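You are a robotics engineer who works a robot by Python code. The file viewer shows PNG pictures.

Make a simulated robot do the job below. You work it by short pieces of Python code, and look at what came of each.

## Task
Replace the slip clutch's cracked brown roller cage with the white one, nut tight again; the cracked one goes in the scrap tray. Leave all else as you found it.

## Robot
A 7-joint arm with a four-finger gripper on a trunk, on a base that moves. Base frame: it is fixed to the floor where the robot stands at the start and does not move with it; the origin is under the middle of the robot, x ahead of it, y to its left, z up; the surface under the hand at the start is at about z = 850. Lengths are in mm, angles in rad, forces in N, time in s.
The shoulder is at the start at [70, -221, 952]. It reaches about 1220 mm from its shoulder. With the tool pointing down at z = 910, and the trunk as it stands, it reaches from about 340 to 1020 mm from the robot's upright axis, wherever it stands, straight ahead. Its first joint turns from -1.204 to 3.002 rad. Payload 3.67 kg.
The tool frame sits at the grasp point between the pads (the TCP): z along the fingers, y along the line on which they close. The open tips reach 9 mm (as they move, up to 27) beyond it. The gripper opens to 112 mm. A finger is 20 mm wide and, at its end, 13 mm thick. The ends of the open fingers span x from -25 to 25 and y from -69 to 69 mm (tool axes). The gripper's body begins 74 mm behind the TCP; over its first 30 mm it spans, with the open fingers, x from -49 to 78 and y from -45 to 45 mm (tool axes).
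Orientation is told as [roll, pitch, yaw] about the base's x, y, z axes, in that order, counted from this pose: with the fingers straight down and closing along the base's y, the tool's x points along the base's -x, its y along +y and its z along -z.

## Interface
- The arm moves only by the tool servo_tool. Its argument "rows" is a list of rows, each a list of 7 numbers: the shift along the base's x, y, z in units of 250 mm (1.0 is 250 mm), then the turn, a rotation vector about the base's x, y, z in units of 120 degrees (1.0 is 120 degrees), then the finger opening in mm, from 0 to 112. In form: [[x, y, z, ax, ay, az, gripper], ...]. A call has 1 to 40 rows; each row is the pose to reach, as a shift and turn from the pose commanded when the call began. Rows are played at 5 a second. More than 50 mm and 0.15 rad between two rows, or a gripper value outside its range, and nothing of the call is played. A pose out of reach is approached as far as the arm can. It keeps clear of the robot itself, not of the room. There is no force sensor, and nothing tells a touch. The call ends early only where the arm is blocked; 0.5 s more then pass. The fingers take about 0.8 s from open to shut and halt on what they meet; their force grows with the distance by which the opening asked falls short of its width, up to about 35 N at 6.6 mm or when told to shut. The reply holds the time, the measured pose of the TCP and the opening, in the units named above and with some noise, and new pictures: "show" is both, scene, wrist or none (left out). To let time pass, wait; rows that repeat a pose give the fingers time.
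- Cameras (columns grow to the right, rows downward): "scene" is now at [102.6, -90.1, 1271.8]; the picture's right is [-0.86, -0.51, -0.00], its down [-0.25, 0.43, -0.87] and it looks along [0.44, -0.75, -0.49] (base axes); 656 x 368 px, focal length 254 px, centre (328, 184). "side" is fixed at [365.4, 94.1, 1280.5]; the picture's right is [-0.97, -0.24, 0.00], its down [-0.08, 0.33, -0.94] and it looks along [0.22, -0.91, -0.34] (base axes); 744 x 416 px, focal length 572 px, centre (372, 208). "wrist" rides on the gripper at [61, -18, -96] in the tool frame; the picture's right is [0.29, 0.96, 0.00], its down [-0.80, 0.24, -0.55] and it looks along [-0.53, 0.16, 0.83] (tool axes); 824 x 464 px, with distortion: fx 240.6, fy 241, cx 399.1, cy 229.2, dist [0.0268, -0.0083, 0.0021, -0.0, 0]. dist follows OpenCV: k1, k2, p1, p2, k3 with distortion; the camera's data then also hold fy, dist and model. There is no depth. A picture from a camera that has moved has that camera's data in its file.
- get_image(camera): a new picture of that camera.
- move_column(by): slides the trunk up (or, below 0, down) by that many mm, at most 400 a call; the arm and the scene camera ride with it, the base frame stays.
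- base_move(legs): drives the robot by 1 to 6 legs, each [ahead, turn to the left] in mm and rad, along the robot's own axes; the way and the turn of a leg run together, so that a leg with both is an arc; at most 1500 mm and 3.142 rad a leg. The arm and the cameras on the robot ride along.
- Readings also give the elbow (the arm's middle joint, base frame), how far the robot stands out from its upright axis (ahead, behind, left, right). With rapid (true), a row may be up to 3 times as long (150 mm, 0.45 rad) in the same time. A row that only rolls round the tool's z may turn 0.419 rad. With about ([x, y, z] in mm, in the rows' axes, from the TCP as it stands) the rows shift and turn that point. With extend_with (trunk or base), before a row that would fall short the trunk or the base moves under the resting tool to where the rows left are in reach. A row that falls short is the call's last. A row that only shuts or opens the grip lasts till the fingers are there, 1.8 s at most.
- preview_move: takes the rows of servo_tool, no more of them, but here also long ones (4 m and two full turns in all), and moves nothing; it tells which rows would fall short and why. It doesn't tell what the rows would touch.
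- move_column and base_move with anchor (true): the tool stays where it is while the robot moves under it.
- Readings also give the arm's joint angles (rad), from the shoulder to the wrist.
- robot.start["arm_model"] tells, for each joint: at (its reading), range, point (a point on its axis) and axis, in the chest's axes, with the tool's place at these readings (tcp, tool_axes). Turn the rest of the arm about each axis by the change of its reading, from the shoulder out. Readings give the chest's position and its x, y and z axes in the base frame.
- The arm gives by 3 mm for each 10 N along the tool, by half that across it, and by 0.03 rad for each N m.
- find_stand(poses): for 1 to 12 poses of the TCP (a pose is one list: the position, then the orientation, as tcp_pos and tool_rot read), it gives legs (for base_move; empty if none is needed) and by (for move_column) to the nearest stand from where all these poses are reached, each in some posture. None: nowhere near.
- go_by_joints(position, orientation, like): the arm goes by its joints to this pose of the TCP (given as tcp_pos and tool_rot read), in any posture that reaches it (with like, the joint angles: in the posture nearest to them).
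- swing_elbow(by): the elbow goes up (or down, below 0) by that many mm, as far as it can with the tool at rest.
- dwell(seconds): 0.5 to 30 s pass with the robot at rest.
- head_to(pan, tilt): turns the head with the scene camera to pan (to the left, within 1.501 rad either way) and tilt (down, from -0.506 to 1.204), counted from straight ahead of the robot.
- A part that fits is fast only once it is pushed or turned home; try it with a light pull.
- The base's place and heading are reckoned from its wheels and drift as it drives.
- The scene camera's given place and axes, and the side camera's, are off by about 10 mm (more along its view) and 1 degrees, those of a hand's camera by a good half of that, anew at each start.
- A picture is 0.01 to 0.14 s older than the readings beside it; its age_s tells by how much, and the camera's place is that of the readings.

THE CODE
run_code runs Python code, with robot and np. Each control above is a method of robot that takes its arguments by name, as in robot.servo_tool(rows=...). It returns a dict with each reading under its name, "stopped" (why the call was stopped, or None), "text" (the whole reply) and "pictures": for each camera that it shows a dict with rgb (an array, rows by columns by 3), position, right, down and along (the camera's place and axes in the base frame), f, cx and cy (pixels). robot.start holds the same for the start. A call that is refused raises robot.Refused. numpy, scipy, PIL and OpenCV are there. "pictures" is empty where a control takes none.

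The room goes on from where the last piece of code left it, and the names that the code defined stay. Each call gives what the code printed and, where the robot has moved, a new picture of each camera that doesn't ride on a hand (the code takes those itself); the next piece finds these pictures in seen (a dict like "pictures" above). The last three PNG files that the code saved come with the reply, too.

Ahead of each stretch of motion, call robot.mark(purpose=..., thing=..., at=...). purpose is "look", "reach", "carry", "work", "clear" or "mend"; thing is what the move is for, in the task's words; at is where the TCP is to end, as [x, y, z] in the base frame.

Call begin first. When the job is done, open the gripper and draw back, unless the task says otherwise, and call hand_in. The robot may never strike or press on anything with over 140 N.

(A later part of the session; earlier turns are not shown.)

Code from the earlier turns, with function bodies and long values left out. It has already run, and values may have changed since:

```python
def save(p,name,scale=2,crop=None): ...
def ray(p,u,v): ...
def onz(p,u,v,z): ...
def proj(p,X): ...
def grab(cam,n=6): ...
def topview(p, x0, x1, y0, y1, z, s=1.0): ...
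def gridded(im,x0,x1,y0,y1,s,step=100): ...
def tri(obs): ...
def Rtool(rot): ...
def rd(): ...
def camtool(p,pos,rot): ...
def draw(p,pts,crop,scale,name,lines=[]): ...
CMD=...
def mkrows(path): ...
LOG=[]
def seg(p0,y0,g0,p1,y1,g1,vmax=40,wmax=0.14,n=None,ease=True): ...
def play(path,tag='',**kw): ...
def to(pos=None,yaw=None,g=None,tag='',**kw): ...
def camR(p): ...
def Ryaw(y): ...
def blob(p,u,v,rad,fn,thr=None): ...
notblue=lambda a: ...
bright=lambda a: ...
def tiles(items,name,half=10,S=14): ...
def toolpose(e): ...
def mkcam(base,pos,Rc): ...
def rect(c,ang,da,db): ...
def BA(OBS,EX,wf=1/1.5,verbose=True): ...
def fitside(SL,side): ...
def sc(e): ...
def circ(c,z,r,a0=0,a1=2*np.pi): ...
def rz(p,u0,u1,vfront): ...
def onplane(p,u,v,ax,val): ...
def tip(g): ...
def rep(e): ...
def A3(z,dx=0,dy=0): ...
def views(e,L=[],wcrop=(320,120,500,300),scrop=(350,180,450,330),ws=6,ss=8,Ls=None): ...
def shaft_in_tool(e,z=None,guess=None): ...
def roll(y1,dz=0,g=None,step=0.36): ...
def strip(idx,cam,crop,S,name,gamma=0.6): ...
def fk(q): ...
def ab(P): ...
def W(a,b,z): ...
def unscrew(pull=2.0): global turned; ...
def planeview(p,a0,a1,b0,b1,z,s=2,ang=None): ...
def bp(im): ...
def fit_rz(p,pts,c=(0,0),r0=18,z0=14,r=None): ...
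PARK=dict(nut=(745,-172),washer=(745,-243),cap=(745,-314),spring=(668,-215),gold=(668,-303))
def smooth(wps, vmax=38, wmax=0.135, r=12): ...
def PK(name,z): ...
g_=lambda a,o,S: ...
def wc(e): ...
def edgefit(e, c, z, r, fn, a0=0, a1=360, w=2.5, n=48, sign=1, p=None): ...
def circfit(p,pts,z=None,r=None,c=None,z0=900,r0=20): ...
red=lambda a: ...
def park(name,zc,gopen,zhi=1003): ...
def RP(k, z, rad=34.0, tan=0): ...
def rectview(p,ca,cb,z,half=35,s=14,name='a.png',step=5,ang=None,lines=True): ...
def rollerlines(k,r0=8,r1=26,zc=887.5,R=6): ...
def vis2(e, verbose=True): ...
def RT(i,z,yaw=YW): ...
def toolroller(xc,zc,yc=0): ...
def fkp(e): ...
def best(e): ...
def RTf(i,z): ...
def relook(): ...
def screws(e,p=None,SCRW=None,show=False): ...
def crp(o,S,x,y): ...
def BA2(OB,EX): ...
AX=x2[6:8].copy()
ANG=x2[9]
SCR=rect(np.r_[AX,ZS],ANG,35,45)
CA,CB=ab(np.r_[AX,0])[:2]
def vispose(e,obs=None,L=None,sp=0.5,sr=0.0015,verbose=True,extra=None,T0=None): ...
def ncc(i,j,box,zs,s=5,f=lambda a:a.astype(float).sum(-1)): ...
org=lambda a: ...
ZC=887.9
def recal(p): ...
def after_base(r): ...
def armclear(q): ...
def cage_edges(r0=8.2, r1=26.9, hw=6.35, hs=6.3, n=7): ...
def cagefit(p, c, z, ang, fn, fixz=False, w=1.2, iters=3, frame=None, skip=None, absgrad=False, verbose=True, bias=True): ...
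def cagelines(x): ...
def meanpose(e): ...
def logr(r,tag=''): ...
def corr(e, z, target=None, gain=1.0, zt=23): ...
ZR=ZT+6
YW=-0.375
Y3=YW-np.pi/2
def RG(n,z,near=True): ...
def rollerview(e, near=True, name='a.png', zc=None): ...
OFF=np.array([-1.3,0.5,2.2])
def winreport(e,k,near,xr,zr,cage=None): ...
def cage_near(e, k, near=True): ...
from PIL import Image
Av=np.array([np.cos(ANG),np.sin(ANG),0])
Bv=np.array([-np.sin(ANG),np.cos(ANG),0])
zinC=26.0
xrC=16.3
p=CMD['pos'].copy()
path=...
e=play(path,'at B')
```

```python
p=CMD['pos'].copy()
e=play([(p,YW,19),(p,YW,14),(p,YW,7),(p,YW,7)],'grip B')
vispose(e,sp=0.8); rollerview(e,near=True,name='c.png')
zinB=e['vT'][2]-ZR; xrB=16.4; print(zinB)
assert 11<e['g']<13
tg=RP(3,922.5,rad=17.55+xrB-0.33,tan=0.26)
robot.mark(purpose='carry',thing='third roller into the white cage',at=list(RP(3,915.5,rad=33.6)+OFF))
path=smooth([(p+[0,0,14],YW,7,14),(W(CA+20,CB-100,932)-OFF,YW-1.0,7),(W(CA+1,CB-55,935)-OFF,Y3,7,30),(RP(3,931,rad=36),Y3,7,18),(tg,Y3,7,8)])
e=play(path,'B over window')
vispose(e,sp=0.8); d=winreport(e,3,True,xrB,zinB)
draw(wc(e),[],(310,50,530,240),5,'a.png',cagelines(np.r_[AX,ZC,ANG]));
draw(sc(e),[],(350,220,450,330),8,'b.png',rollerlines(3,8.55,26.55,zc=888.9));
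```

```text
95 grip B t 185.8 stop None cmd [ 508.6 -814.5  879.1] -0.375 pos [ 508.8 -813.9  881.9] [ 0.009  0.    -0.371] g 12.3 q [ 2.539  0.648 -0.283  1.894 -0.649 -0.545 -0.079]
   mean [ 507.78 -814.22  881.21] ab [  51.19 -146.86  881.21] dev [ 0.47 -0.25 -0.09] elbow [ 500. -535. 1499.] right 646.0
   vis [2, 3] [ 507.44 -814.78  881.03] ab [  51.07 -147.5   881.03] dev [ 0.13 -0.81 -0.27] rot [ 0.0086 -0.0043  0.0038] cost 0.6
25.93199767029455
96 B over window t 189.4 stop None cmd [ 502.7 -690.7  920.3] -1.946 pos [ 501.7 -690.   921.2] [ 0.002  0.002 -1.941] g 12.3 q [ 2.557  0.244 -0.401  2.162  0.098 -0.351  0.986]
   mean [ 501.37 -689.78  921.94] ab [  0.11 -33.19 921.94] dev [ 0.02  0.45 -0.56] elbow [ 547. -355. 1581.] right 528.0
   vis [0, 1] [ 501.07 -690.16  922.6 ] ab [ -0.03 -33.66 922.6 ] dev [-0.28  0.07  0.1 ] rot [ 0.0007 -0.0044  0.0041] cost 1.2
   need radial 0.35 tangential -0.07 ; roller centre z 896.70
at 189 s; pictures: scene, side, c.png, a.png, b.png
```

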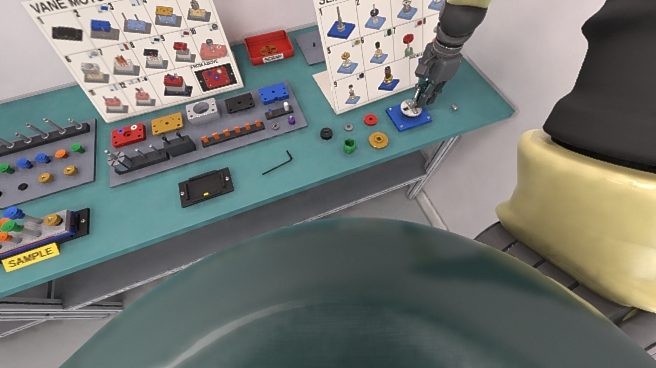

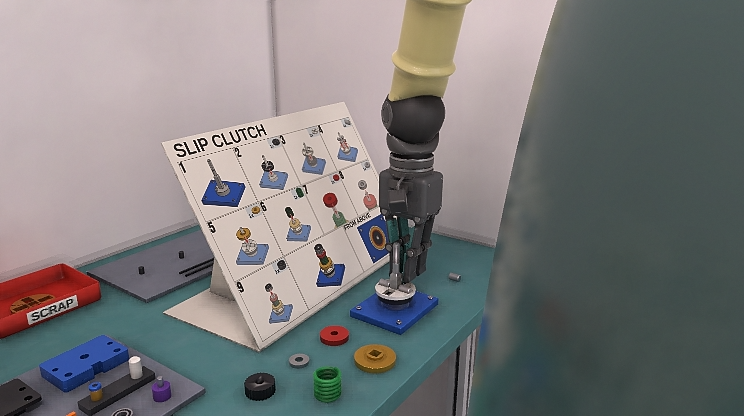

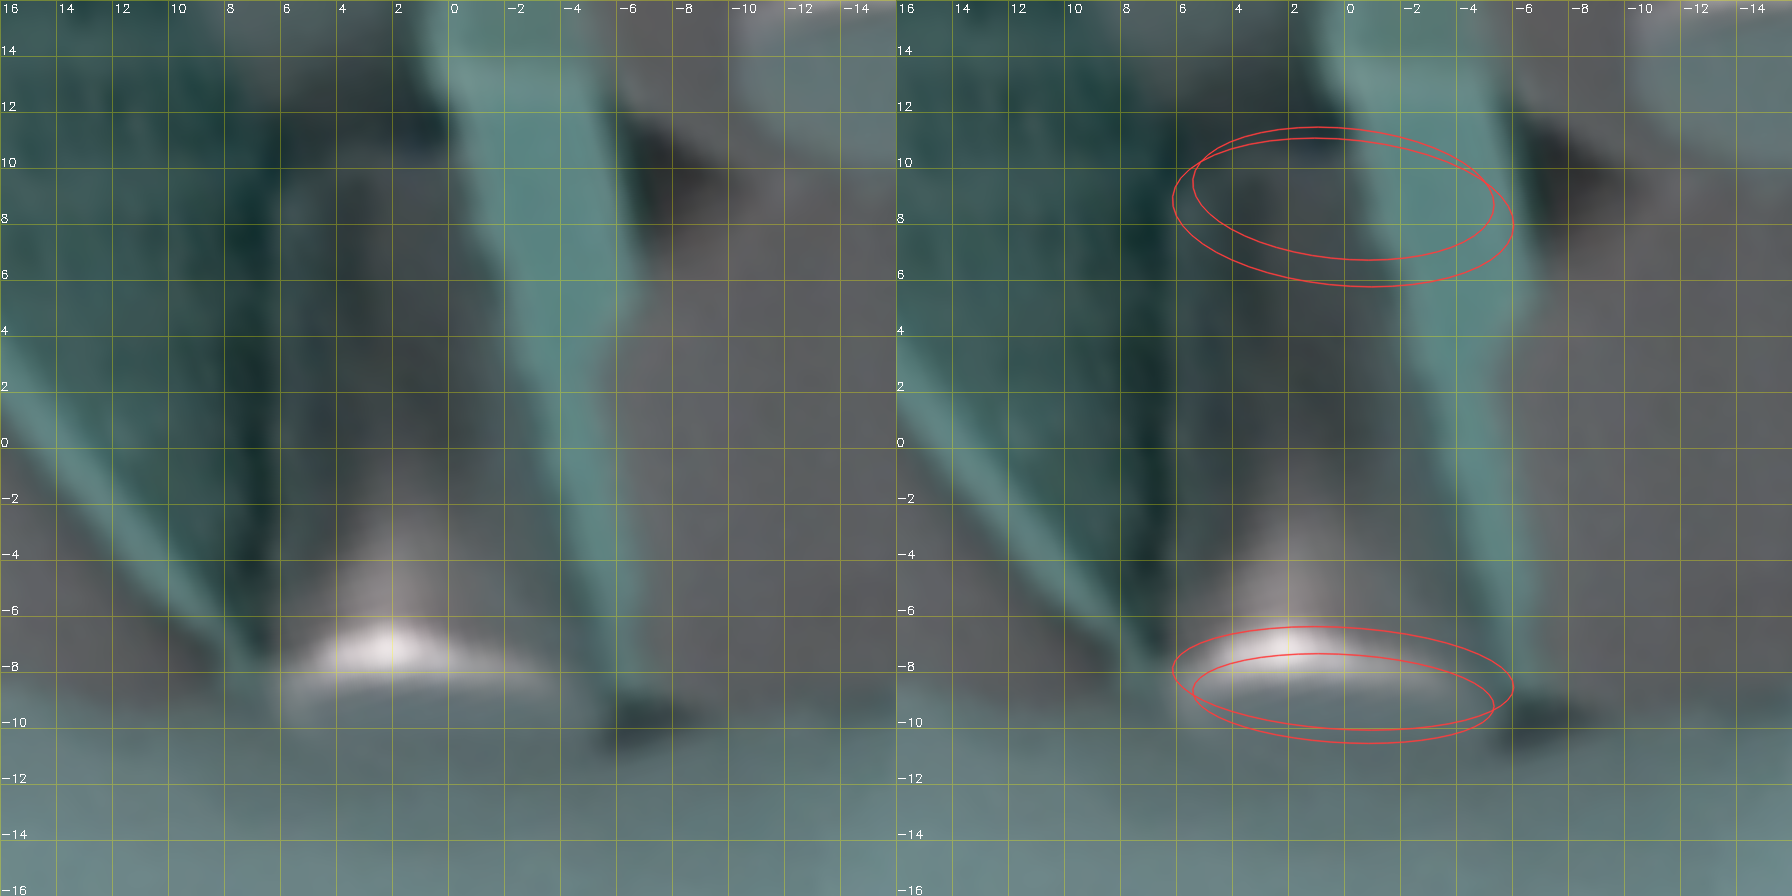

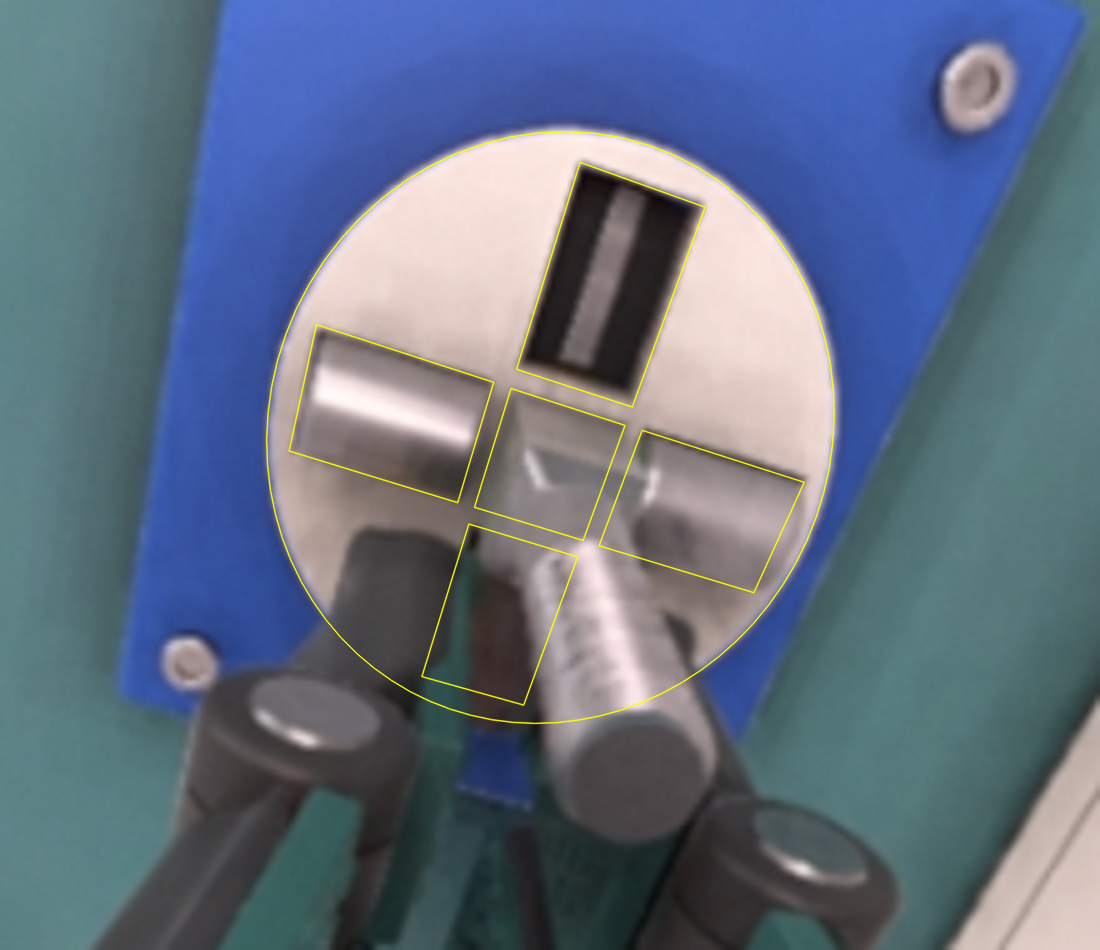

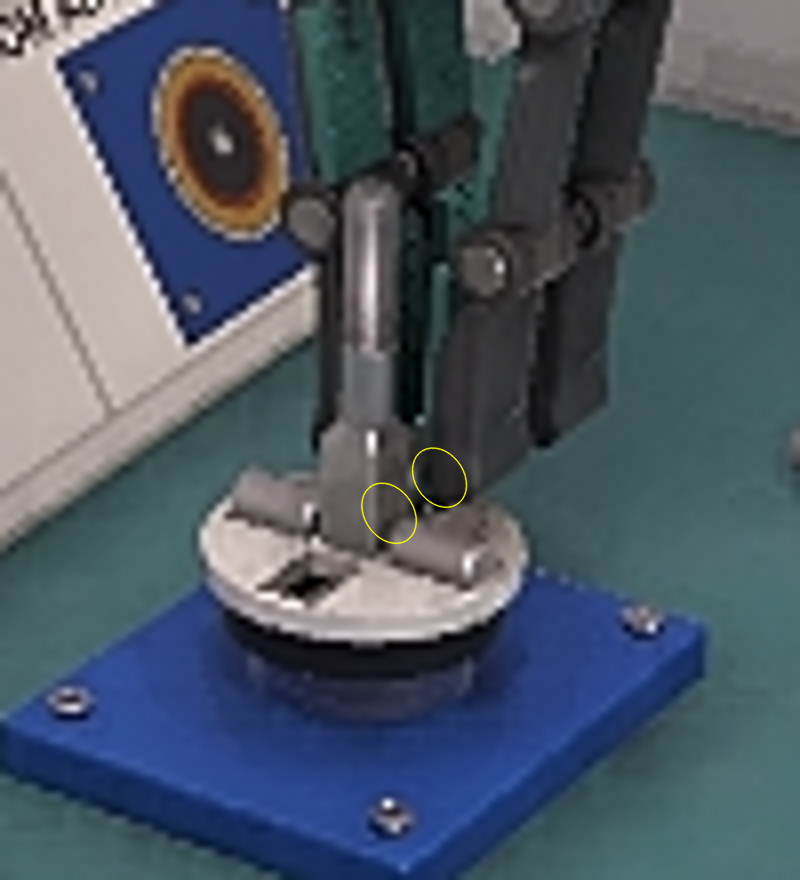

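```python
xrB=17.25
CG=np.r_[AX,0]+0.15*Av+0.25*Bv
d=winreport(e,3,True,xrB,zinB,cage=CG)
p=CMD['pos']+d
e=play([(np.r_[p[:2],919.0],Y3,7),(np.r_[p[:2],916.0],Y3,7),(np.r_[p[:2],913.0],Y3,7)],'B in window')
vispose(e,sp=0.8); d=winreport(e,3,True,xrB,zinB,cage=CG)
strip([95,96,97],'w',(385,140,435,215),10,'a.png',gamma=0.5)
draw(sc(e),[],(350,220,450,330),8,'b.png',rollerlines(3,8.55,26.55,zc=888.9));
```

```text
need radial 0.95 tangential 0.08 ; roller centre z 896.70
97 B in window t 190.4 stop None cmd [ 502.4 -691.6  913. ] -1.946 pos [ 501.4 -691.3  914.8] [ 0.003  0.002 -1.941] g 12.3 q [ 2.545  0.253 -0.4    2.161  0.098 -0.34   0.983]
   mean [ 500.17 -691.16  915.24] ab [ -0.5  -34.92 915.24] dev [-0.91 -0.02  0.04] elbow [ 551. -360. 1574.] right 529.0
   vis [1] [ 500.67 -691.22  915.43] ab [ -0.02 -34.79 915.43] dev [-0.41 -0.08  0.23] rot [ 0.0002 -0.0049  0.0052] cost 0.2
   need radial -0.19 tangential 0.07 ; roller centre z 889.53
at 190 s; pictures: scene, side, a.png, b.png
```

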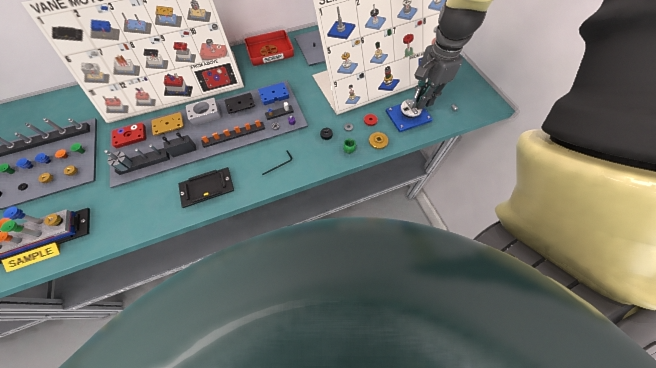

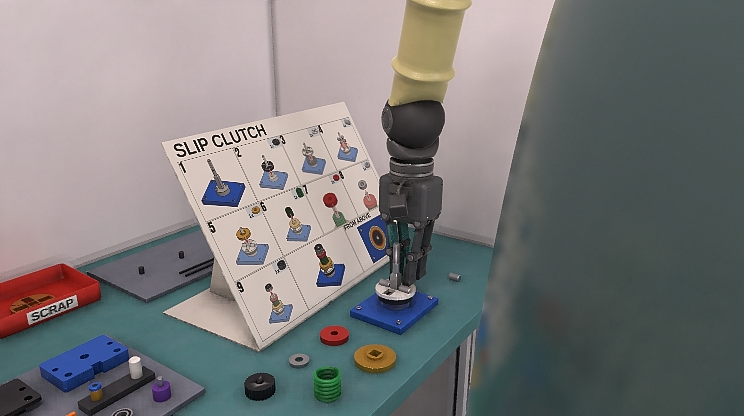

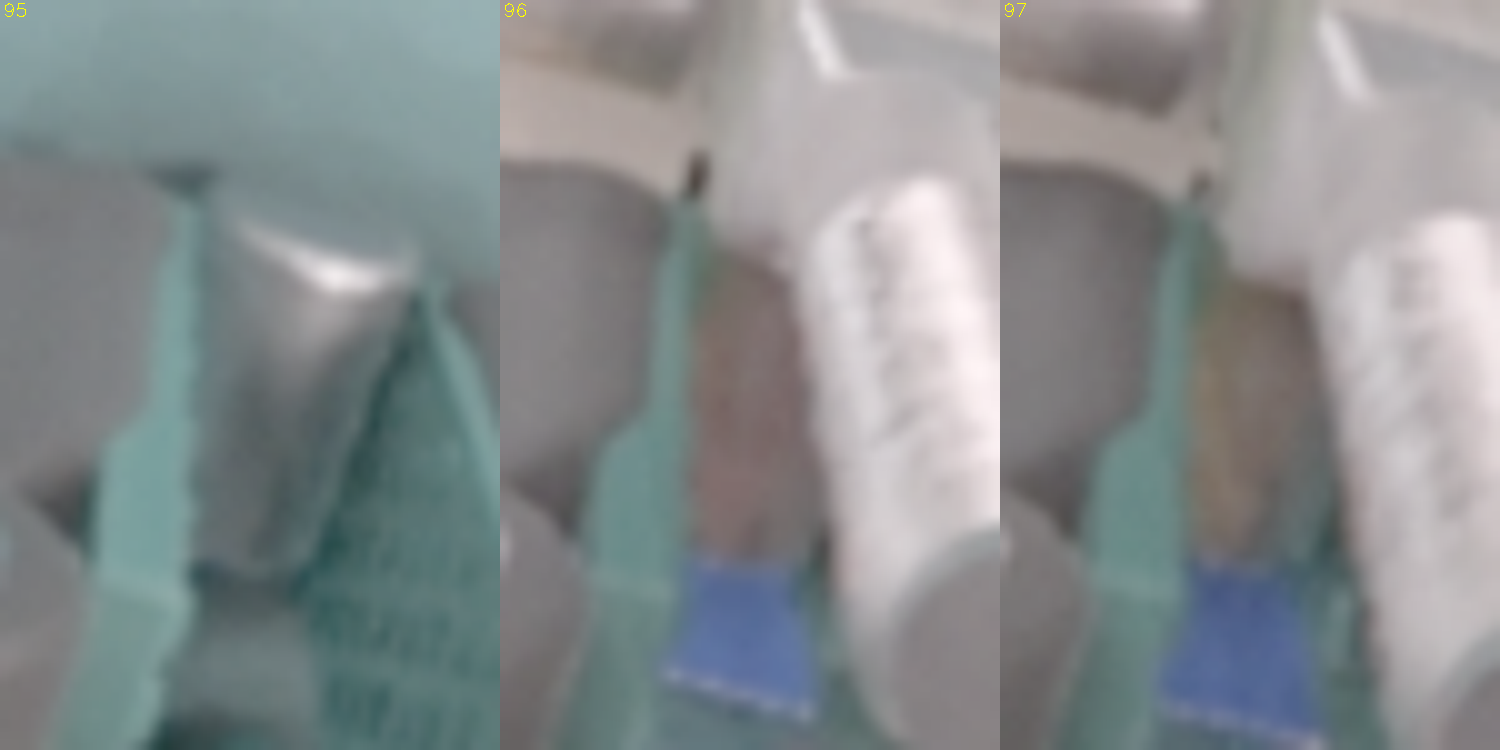

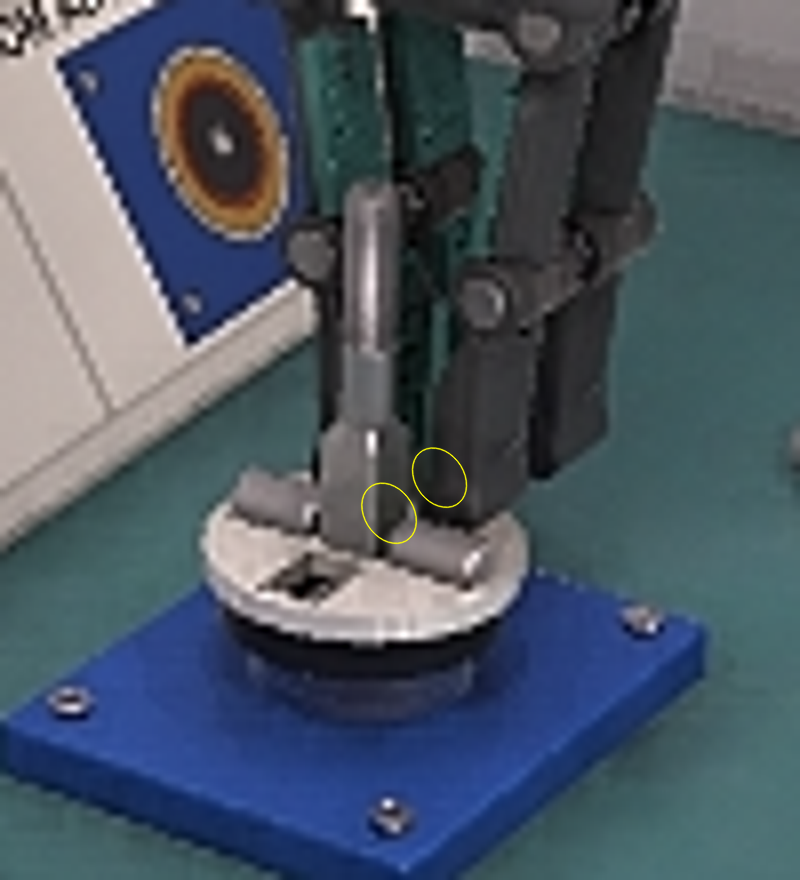

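```python
p=CMD['pos'].copy()
robot.mark(purpose='clear',thing='third roller',at=list(RP(3,937,rad=43)+OFF))
e=play([(p,Y3,11),(p,Y3,15),(p+[0,0,1],Y3,20),(p+[0,0,8],Y3,22),(RP(3,937,rad=43),Y3,23)],'B released')
vispose(e,sp=0.8)
draw(wc(e),[],(330,40,510,200),5,'b.png',rollerlines(3,8.55,26.55,zc=888.9));
robot.mark(purpose='reach',thing='fourth roller',at=list(RG('D',880.8,False)+OFF))
path=smooth([(W(CA-3,CB-66,937)-OFF,Y3+0.15,23),(RG('D',912,False),YW-0.12,23),(RG('D',893,False),YW,23,22),(RG('D',881.3,False),YW,23,10)])
e=play(path,'at D')
vispose(e,sp=0.8)
rollerview(e,near=False)
```

```text
98 B released t 192.4 stop None cmd [ 499.  -699.4  934.8] -1.946 pos [ 498.7 -698.2  936.8] [ 0.006  0.    -1.94 ] g 22.8 q [ 2.588  0.248 -0.415  2.157  0.068 -0.377  1.   ]
   mean [ 498.69 -697.89  937.17] ab [  0.55 -41.73 937.17] dev [0.98 0.98 0.17] elbow [ 535. -355. 1588.] right 535.0
   vis [1, 3] [ 498.21 -697.71  937.09] ab [  0.05 -41.74 937.09] dev [0.5  1.16 0.09] rot [-0.0027 -0.0069  0.0047] cost 0.4
99 at D t 195.5 stop None cmd [ 422.5 -778.2  879.1] -0.375 pos [ 420.7 -776.9  882.3] [ 0.01  -0.005 -0.371] g 22.8 q [ 2.672  0.648 -0.45   2.086 -0.737 -0.428 -0.061]
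   mean [ 420.3  -777.15  881.94] ab [ -43.78 -144.01  881.94] dev [-0.9   0.55  0.64] elbow [ 453. -541. 1528.] right 651.0
   vis [3] [ 420.48 -777.45  881.9 ] ab [ -43.51 -144.22  881.9 ] dev [-0.72  0.25  0.6 ] rot [ 0.0082 -0.0082  0.0039] cost 0.1
at 195 s; pictures: scene, side, b.png, a.png
```

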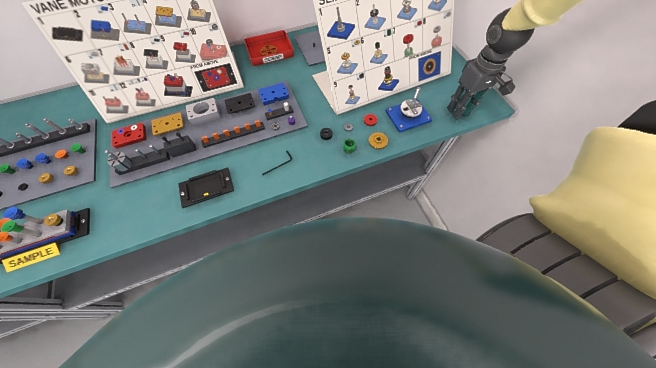

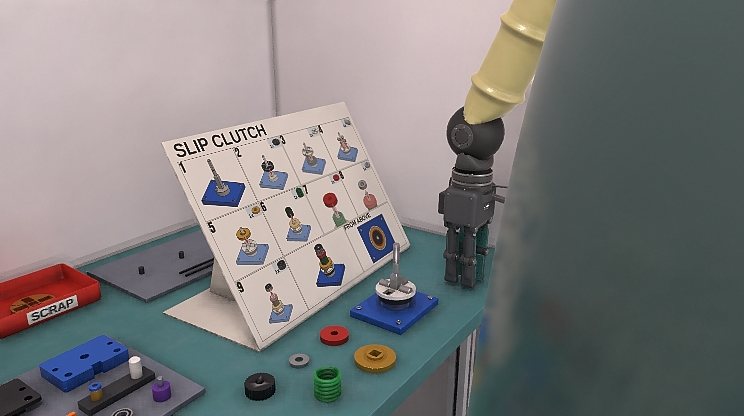

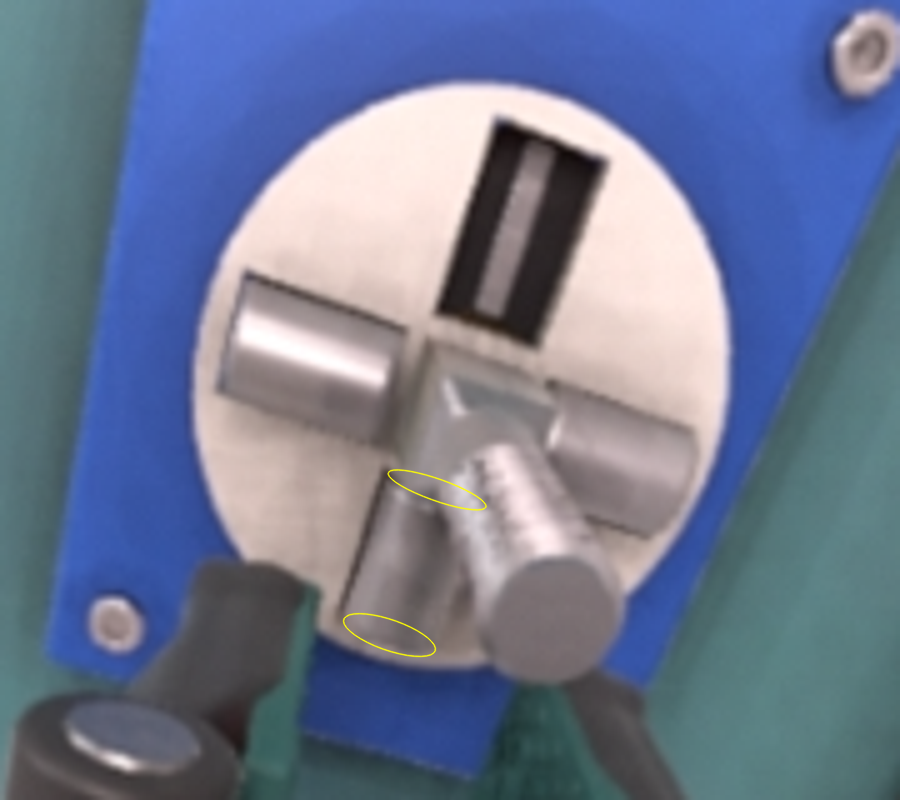

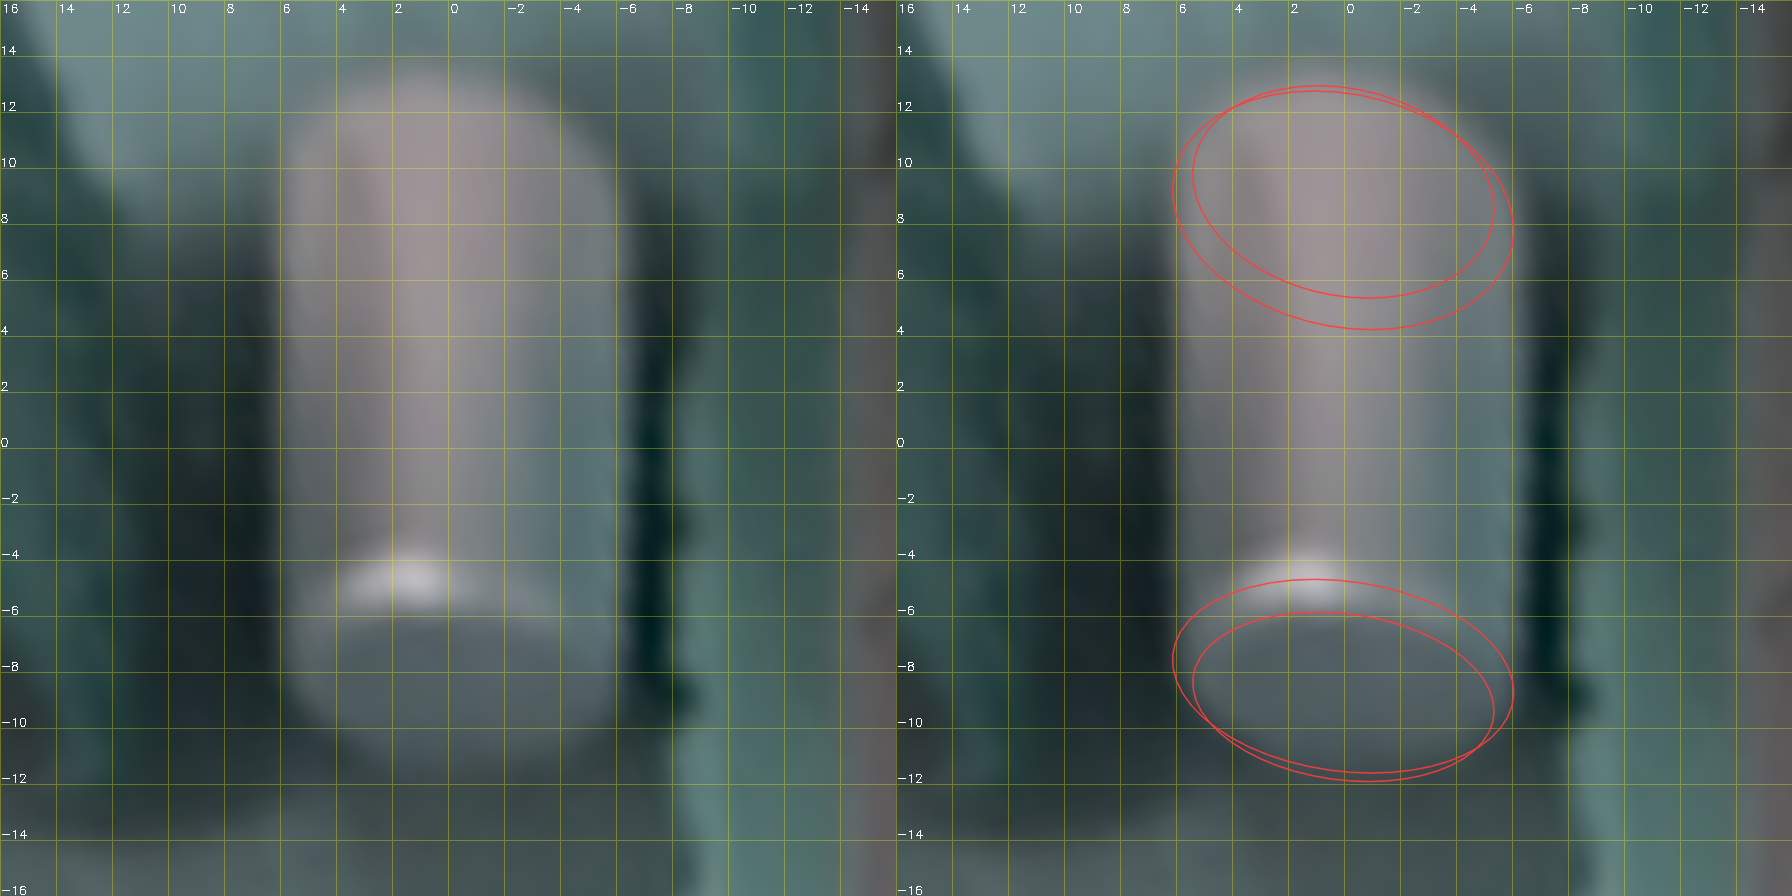

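```python
p=CMD['pos']-[0,0,0.9]
e=play([(p,YW,19),(p,YW,14),(p,YW,7),(p,YW,7)],'grip D')
vispose(e,sp=0.8); rollerview(e,near=False,name='c.png')
zinD=e['vT'][2]-ZR; xrD=16.8; print(zinD)
assert 11<e['g']<13
tg=RP(1,922.5,rad=17.55+xrD+0.25,tan=-0.15)
robot.mark(purpose='carry',thing='fourth roller into the white cage',at=list(RP(1,915.5,rad=34.5)+OFF))
path=smooth([(p+[0,0,14],YW,7,14),(W(CA-62,CB-70,932)-OFF,YW-0.55,7),(W(CA-64,CB+5,936)-OFF,YW-1.15,7),(W(CA-40,CB+48,936)-OFF,Y3,7,30),(W(CA-8,CB+47,935)-OFF,Y3,7,24),(RP(1,931,rad=37),Y3,7,16),(tg,Y3,7,8)])
e=play(path,'D over window')
vispose(e,sp=0.8); d=winreport(e,1,False,xrD,zinD,cage=CG)
draw(wc(e),SCR,(300,130,520,320),5,'a.png',cagelines(np.r_[AX,ZC,ANG])+[circ(S[:2],S[2],4.25) for S in SCR]);
draw(sc(e),[],(350,220,450,330),8,'b.png',rollerlines(1,8.55,26.55,zc=888.9));
```

```text
100 grip D t 196.8 stop None cmd [ 422.5 -778.2  878.2] -0.375 pos [ 421.6 -778.3  880. ] [ 0.007  0.001 -0.37 ] g 11.8 q [ 2.662  0.642 -0.449  2.084 -0.737 -0.424 -0.056]
   mean [ 420.45 -778.    880.07] ab [ -43.33 -144.74  880.07] dev [-0.75 -0.3  -0.33] elbow [ 454. -536. 1531.] right 649.0
   vis [3] [ 420.6  -778.02  880.2 ] ab [ -43.19 -144.71  880.2 ] dev [-0.6  -0.32 -0.2 ] rot [ 0.0067 -0.0016  0.0041] cost 0.0
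25.0974819741906
101 D over window t 200.5 stop None cmd [ 527.3 -627.1  920.3] -1.946 pos [ 527.9 -624.3  921.6] [ 0.005  0.002 -1.939] g 11.8 q [ 2.557  0.162 -0.307  2.229  0.14  -0.309  1.063]
   mean [ 526.58 -625.31  921.8 ] ab [  0.25  36.03 921.8 ] dev [ 0.61  1.29 -0.7 ] elbow [ 555. -311. 1588.] right 457.0
   vis [0] [ 526.56 -625.84  921.96] ab [  0.42  35.52 921.96] dev [ 0.59  0.76 -0.54] rot [-0.0001 -0.0057  0.0063] cost 0.3
   need radial -0.97 tangential 0.45 ; roller centre z 896.83
at 200 s; pictures: scene, side, c.png, a.png, b.png
```

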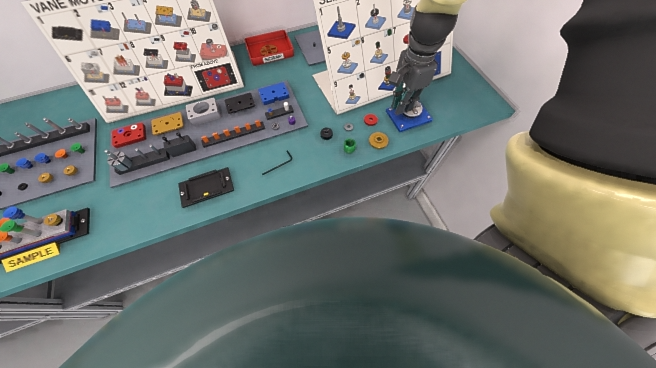

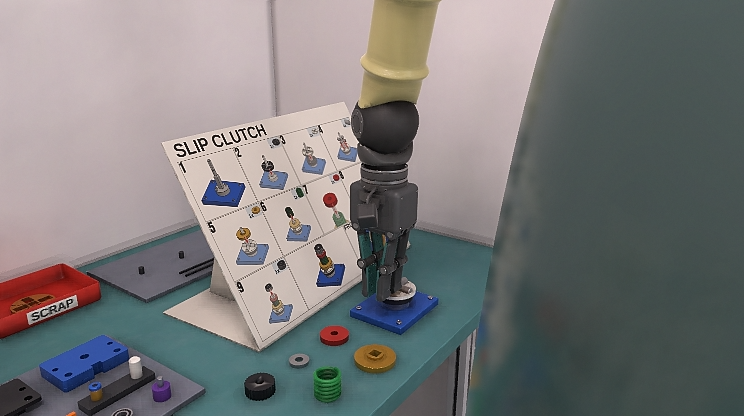

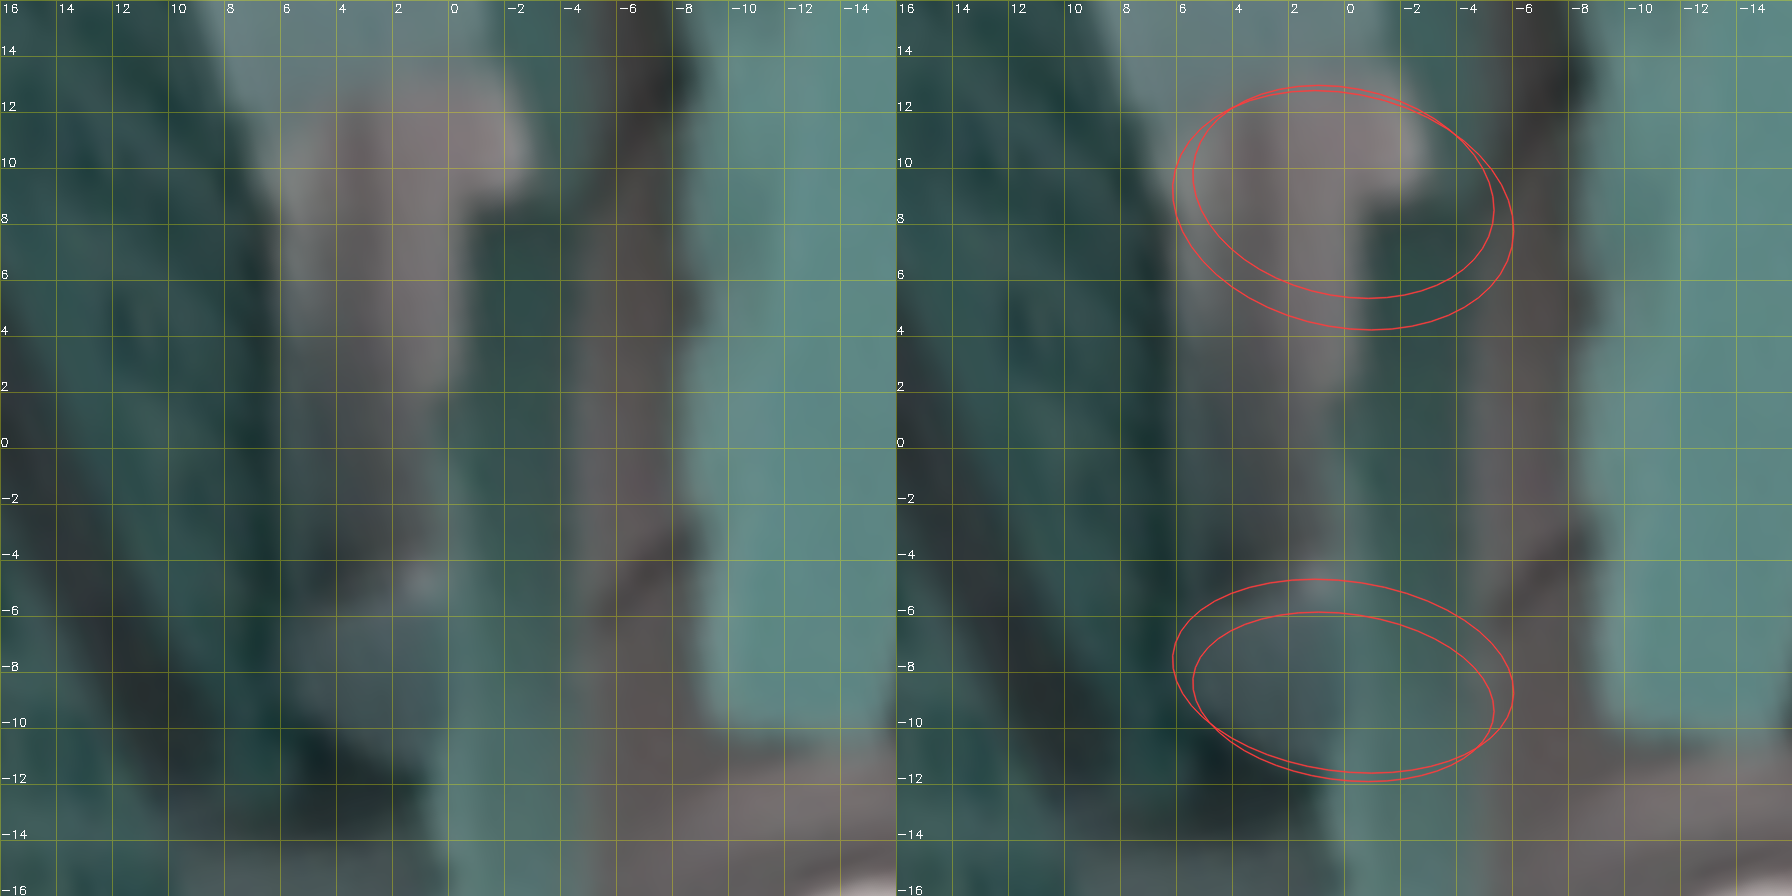

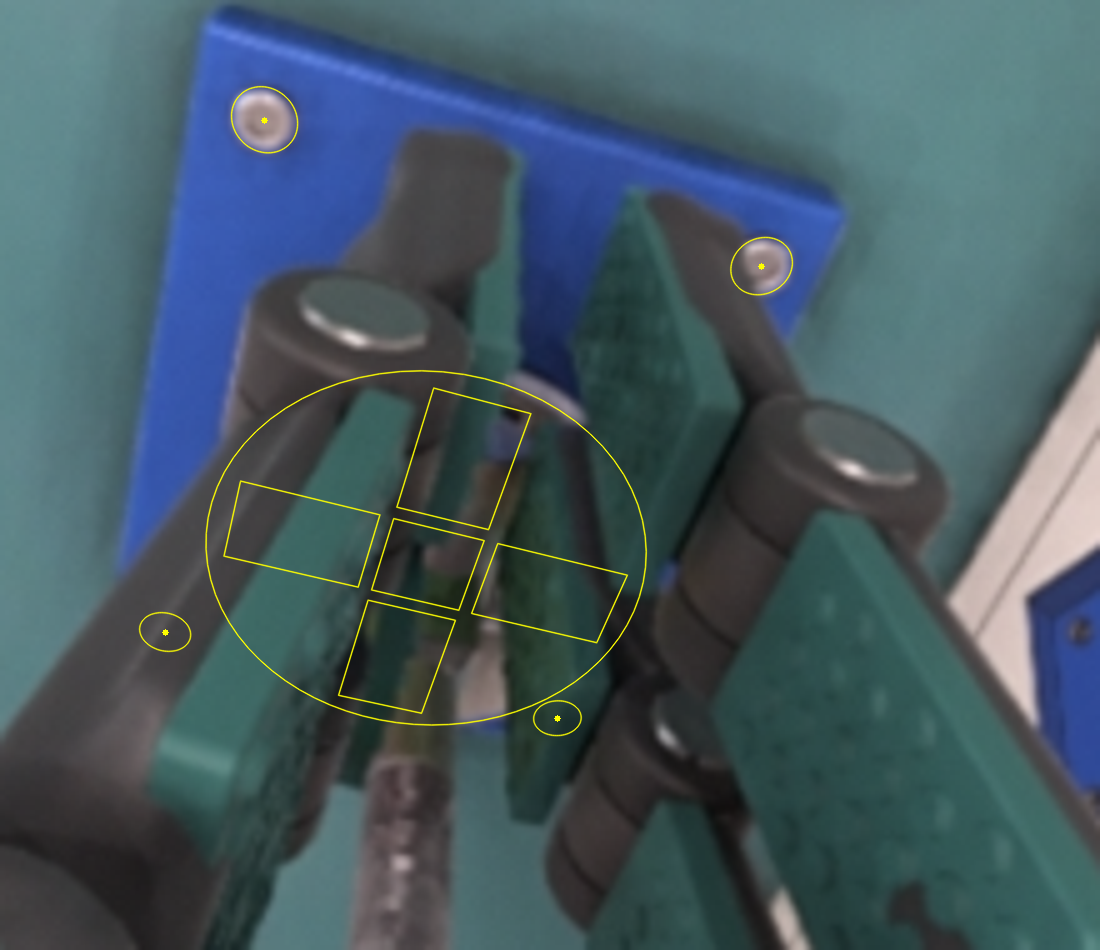

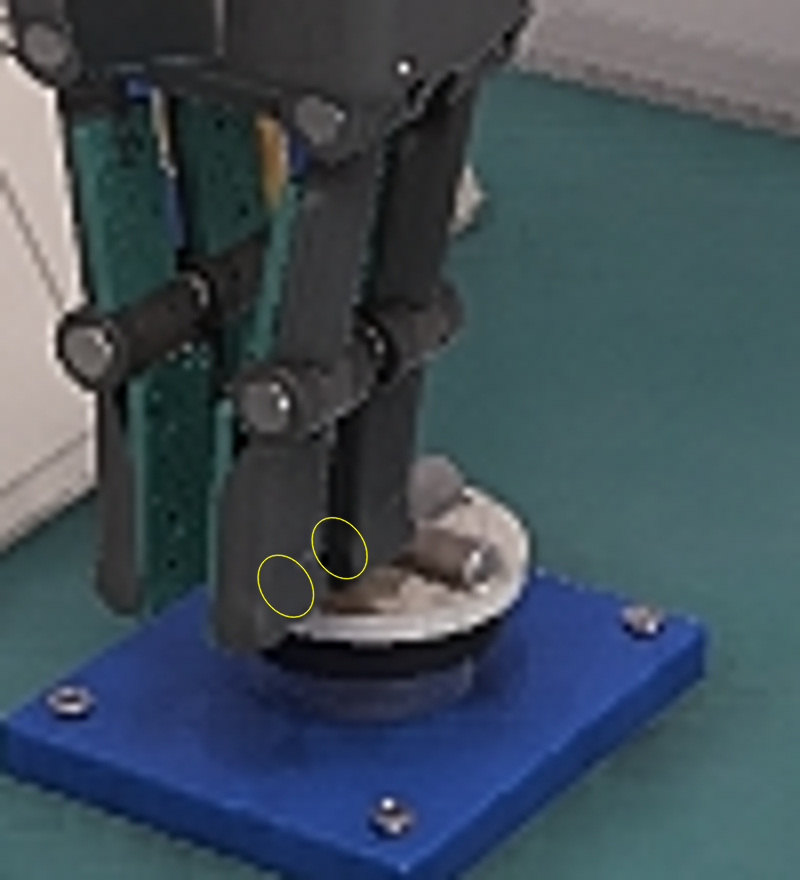

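```python
p=CMD['pos']+d
e=play([(np.r_[p[:2],919.3],Y3,7),(np.r_[p[:2],916.0],Y3,7),(np.r_[p[:2],913.0],Y3,7)],'D in window')
vispose(e,sp=0.8); d=winreport(e,1,False,xrD,zinD,cage=CG)
strip([100,101,102],'w',(370,190,430,260),8,'a.png',gamma=0.5)
draw(sc(e),[],(350,220,450,330),8,'b.png',rollerlines(1,8.55,26.55,zc=888.9));
```

```text
102 D in window t 201.4 stop None cmd [ 526.5 -627.8  913. ] -1.946 pos [ 526.3 -626.2  915.7] [ 0.003  0.002 -1.939] g 11.8 q [ 2.545  0.169 -0.305  2.229  0.14  -0.297  1.061]
   mean [ 525.58 -626.02  915.41] ab [ -0.43  35.01 915.41] dev [0.38 1.33 0.21] elbow [ 559. -316. 1584.] right 458.0
   vis [0] [ 525.35 -626.66  915.64] ab [ -0.41  34.33 915.64] dev [0.15 0.69 0.44] rot [ 0.0013 -0.0047  0.0064] cost 0.4
   need radial 0.20 tangential -0.42 ; roller centre z 890.50
at 201 s; pictures: scene, side, a.png, b.png
```

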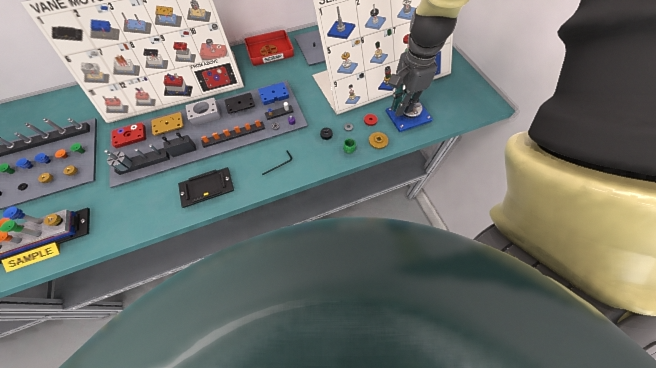

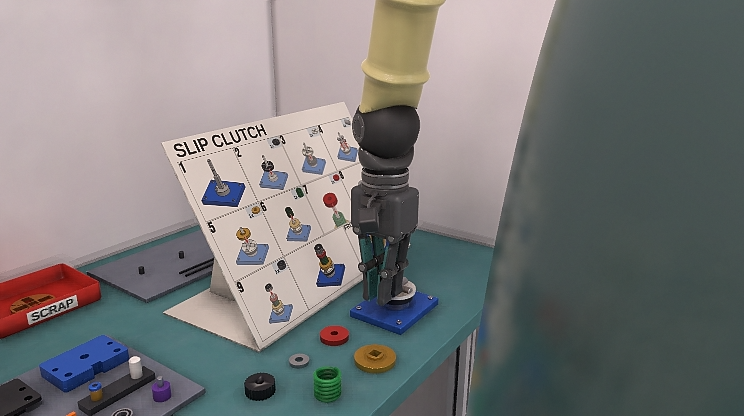

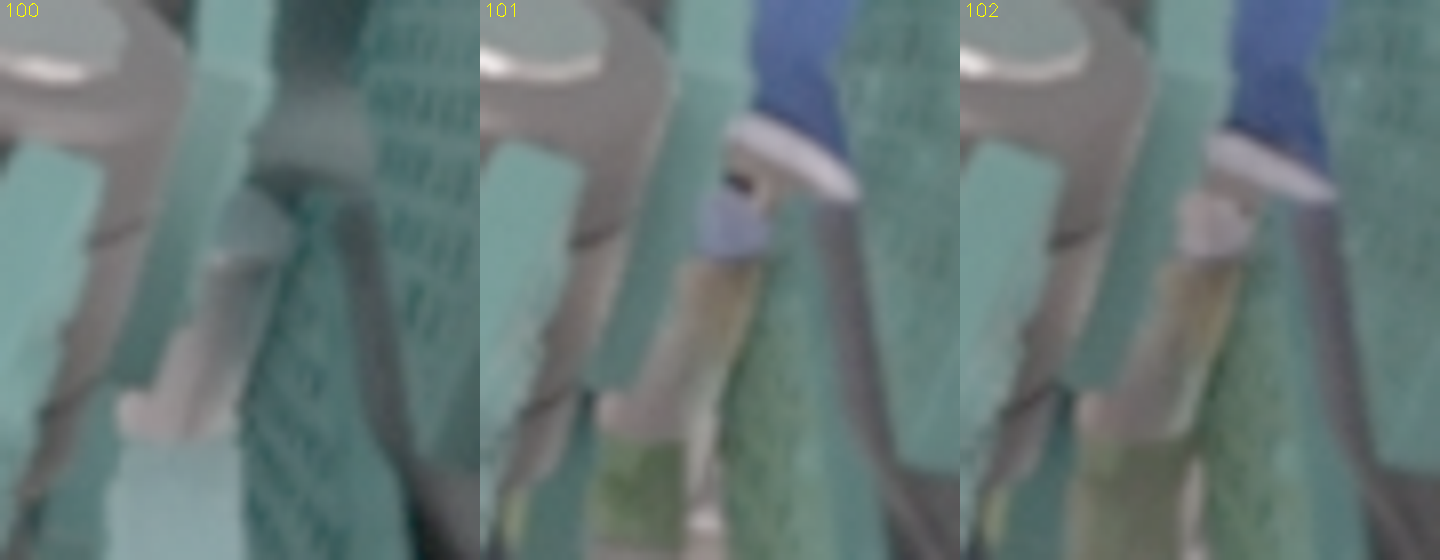

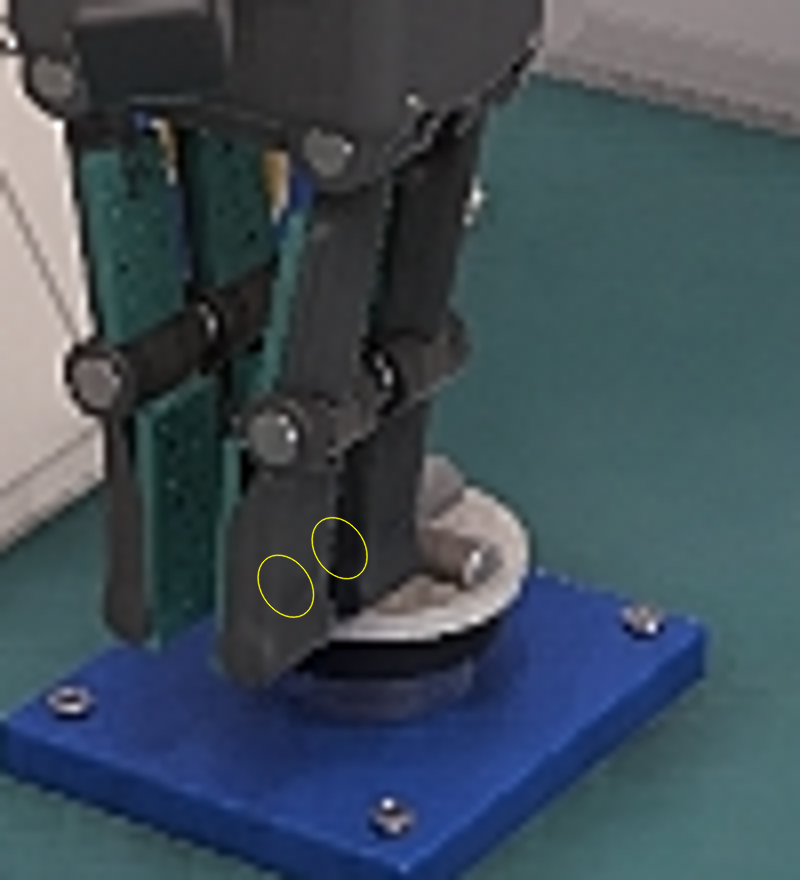

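```python
print(PARK)
ims=[]
for nm,z,h in (('gold',856,32),('cap',857.3,32),('washer',854.1,32),('nut',863.1,32),('spring',881,32)):
    ims.append(rectview(wc(LOG[86]),*PARK[nm],z,half=h,s=6,name=None,step=8))
ims2=[]
for nm,z,h in (('gold',856,32),('cap',857.3,32),('washer',854.1,32),('nut',863.1,32),('spring',881,32)):
    ims2.append(rectview(wc(LOG[91]),*PARK[nm],z,half=h,s=6,name=None,step=8))
Image.fromarray(np.vstack([np.hstack(ims),np.hstack(ims2)])).save('a.png')
strip([31,32],'w',(310,130,510,300),4,'b.png',gamma=0.8)
for i in range(28,38): print(i,LOG[i]['tag'],np.round(LOG[i]['cmd'],1),LOG[i]['g'])
```

```text
{'nut': (745, -172), 'washer': (745, -243), 'cap': (745, -314), 'spring': (668, -215), 'gold': (668, -303)}
28 spring down [ 543.4 -442.6  890.5] 29.9
29 release spring [ 543.4 -442.6  890.8] 42.0
30 at gold [ 512.6 -659.5  919. ] 66.8
31 grip gold [ 513.  -659.1  919. ] 51.9
32 gold lifted [ 513. -660. 1003.] 51.9
33 gold down [ 511.4 -524.6  876.1] 51.9
34 release gold [ 511.4 -524.6  876.4] 64.3
35 over roller 0 [ 544.5 -671.6  938.5] 21.2
36 at roller 0 [ 543.8 -671.3  911.1] 20.4
37 grip roller 0 [ 543.8 -671.3  911.1] 11.9
at 201 s; pictures: a.png, b.png
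```

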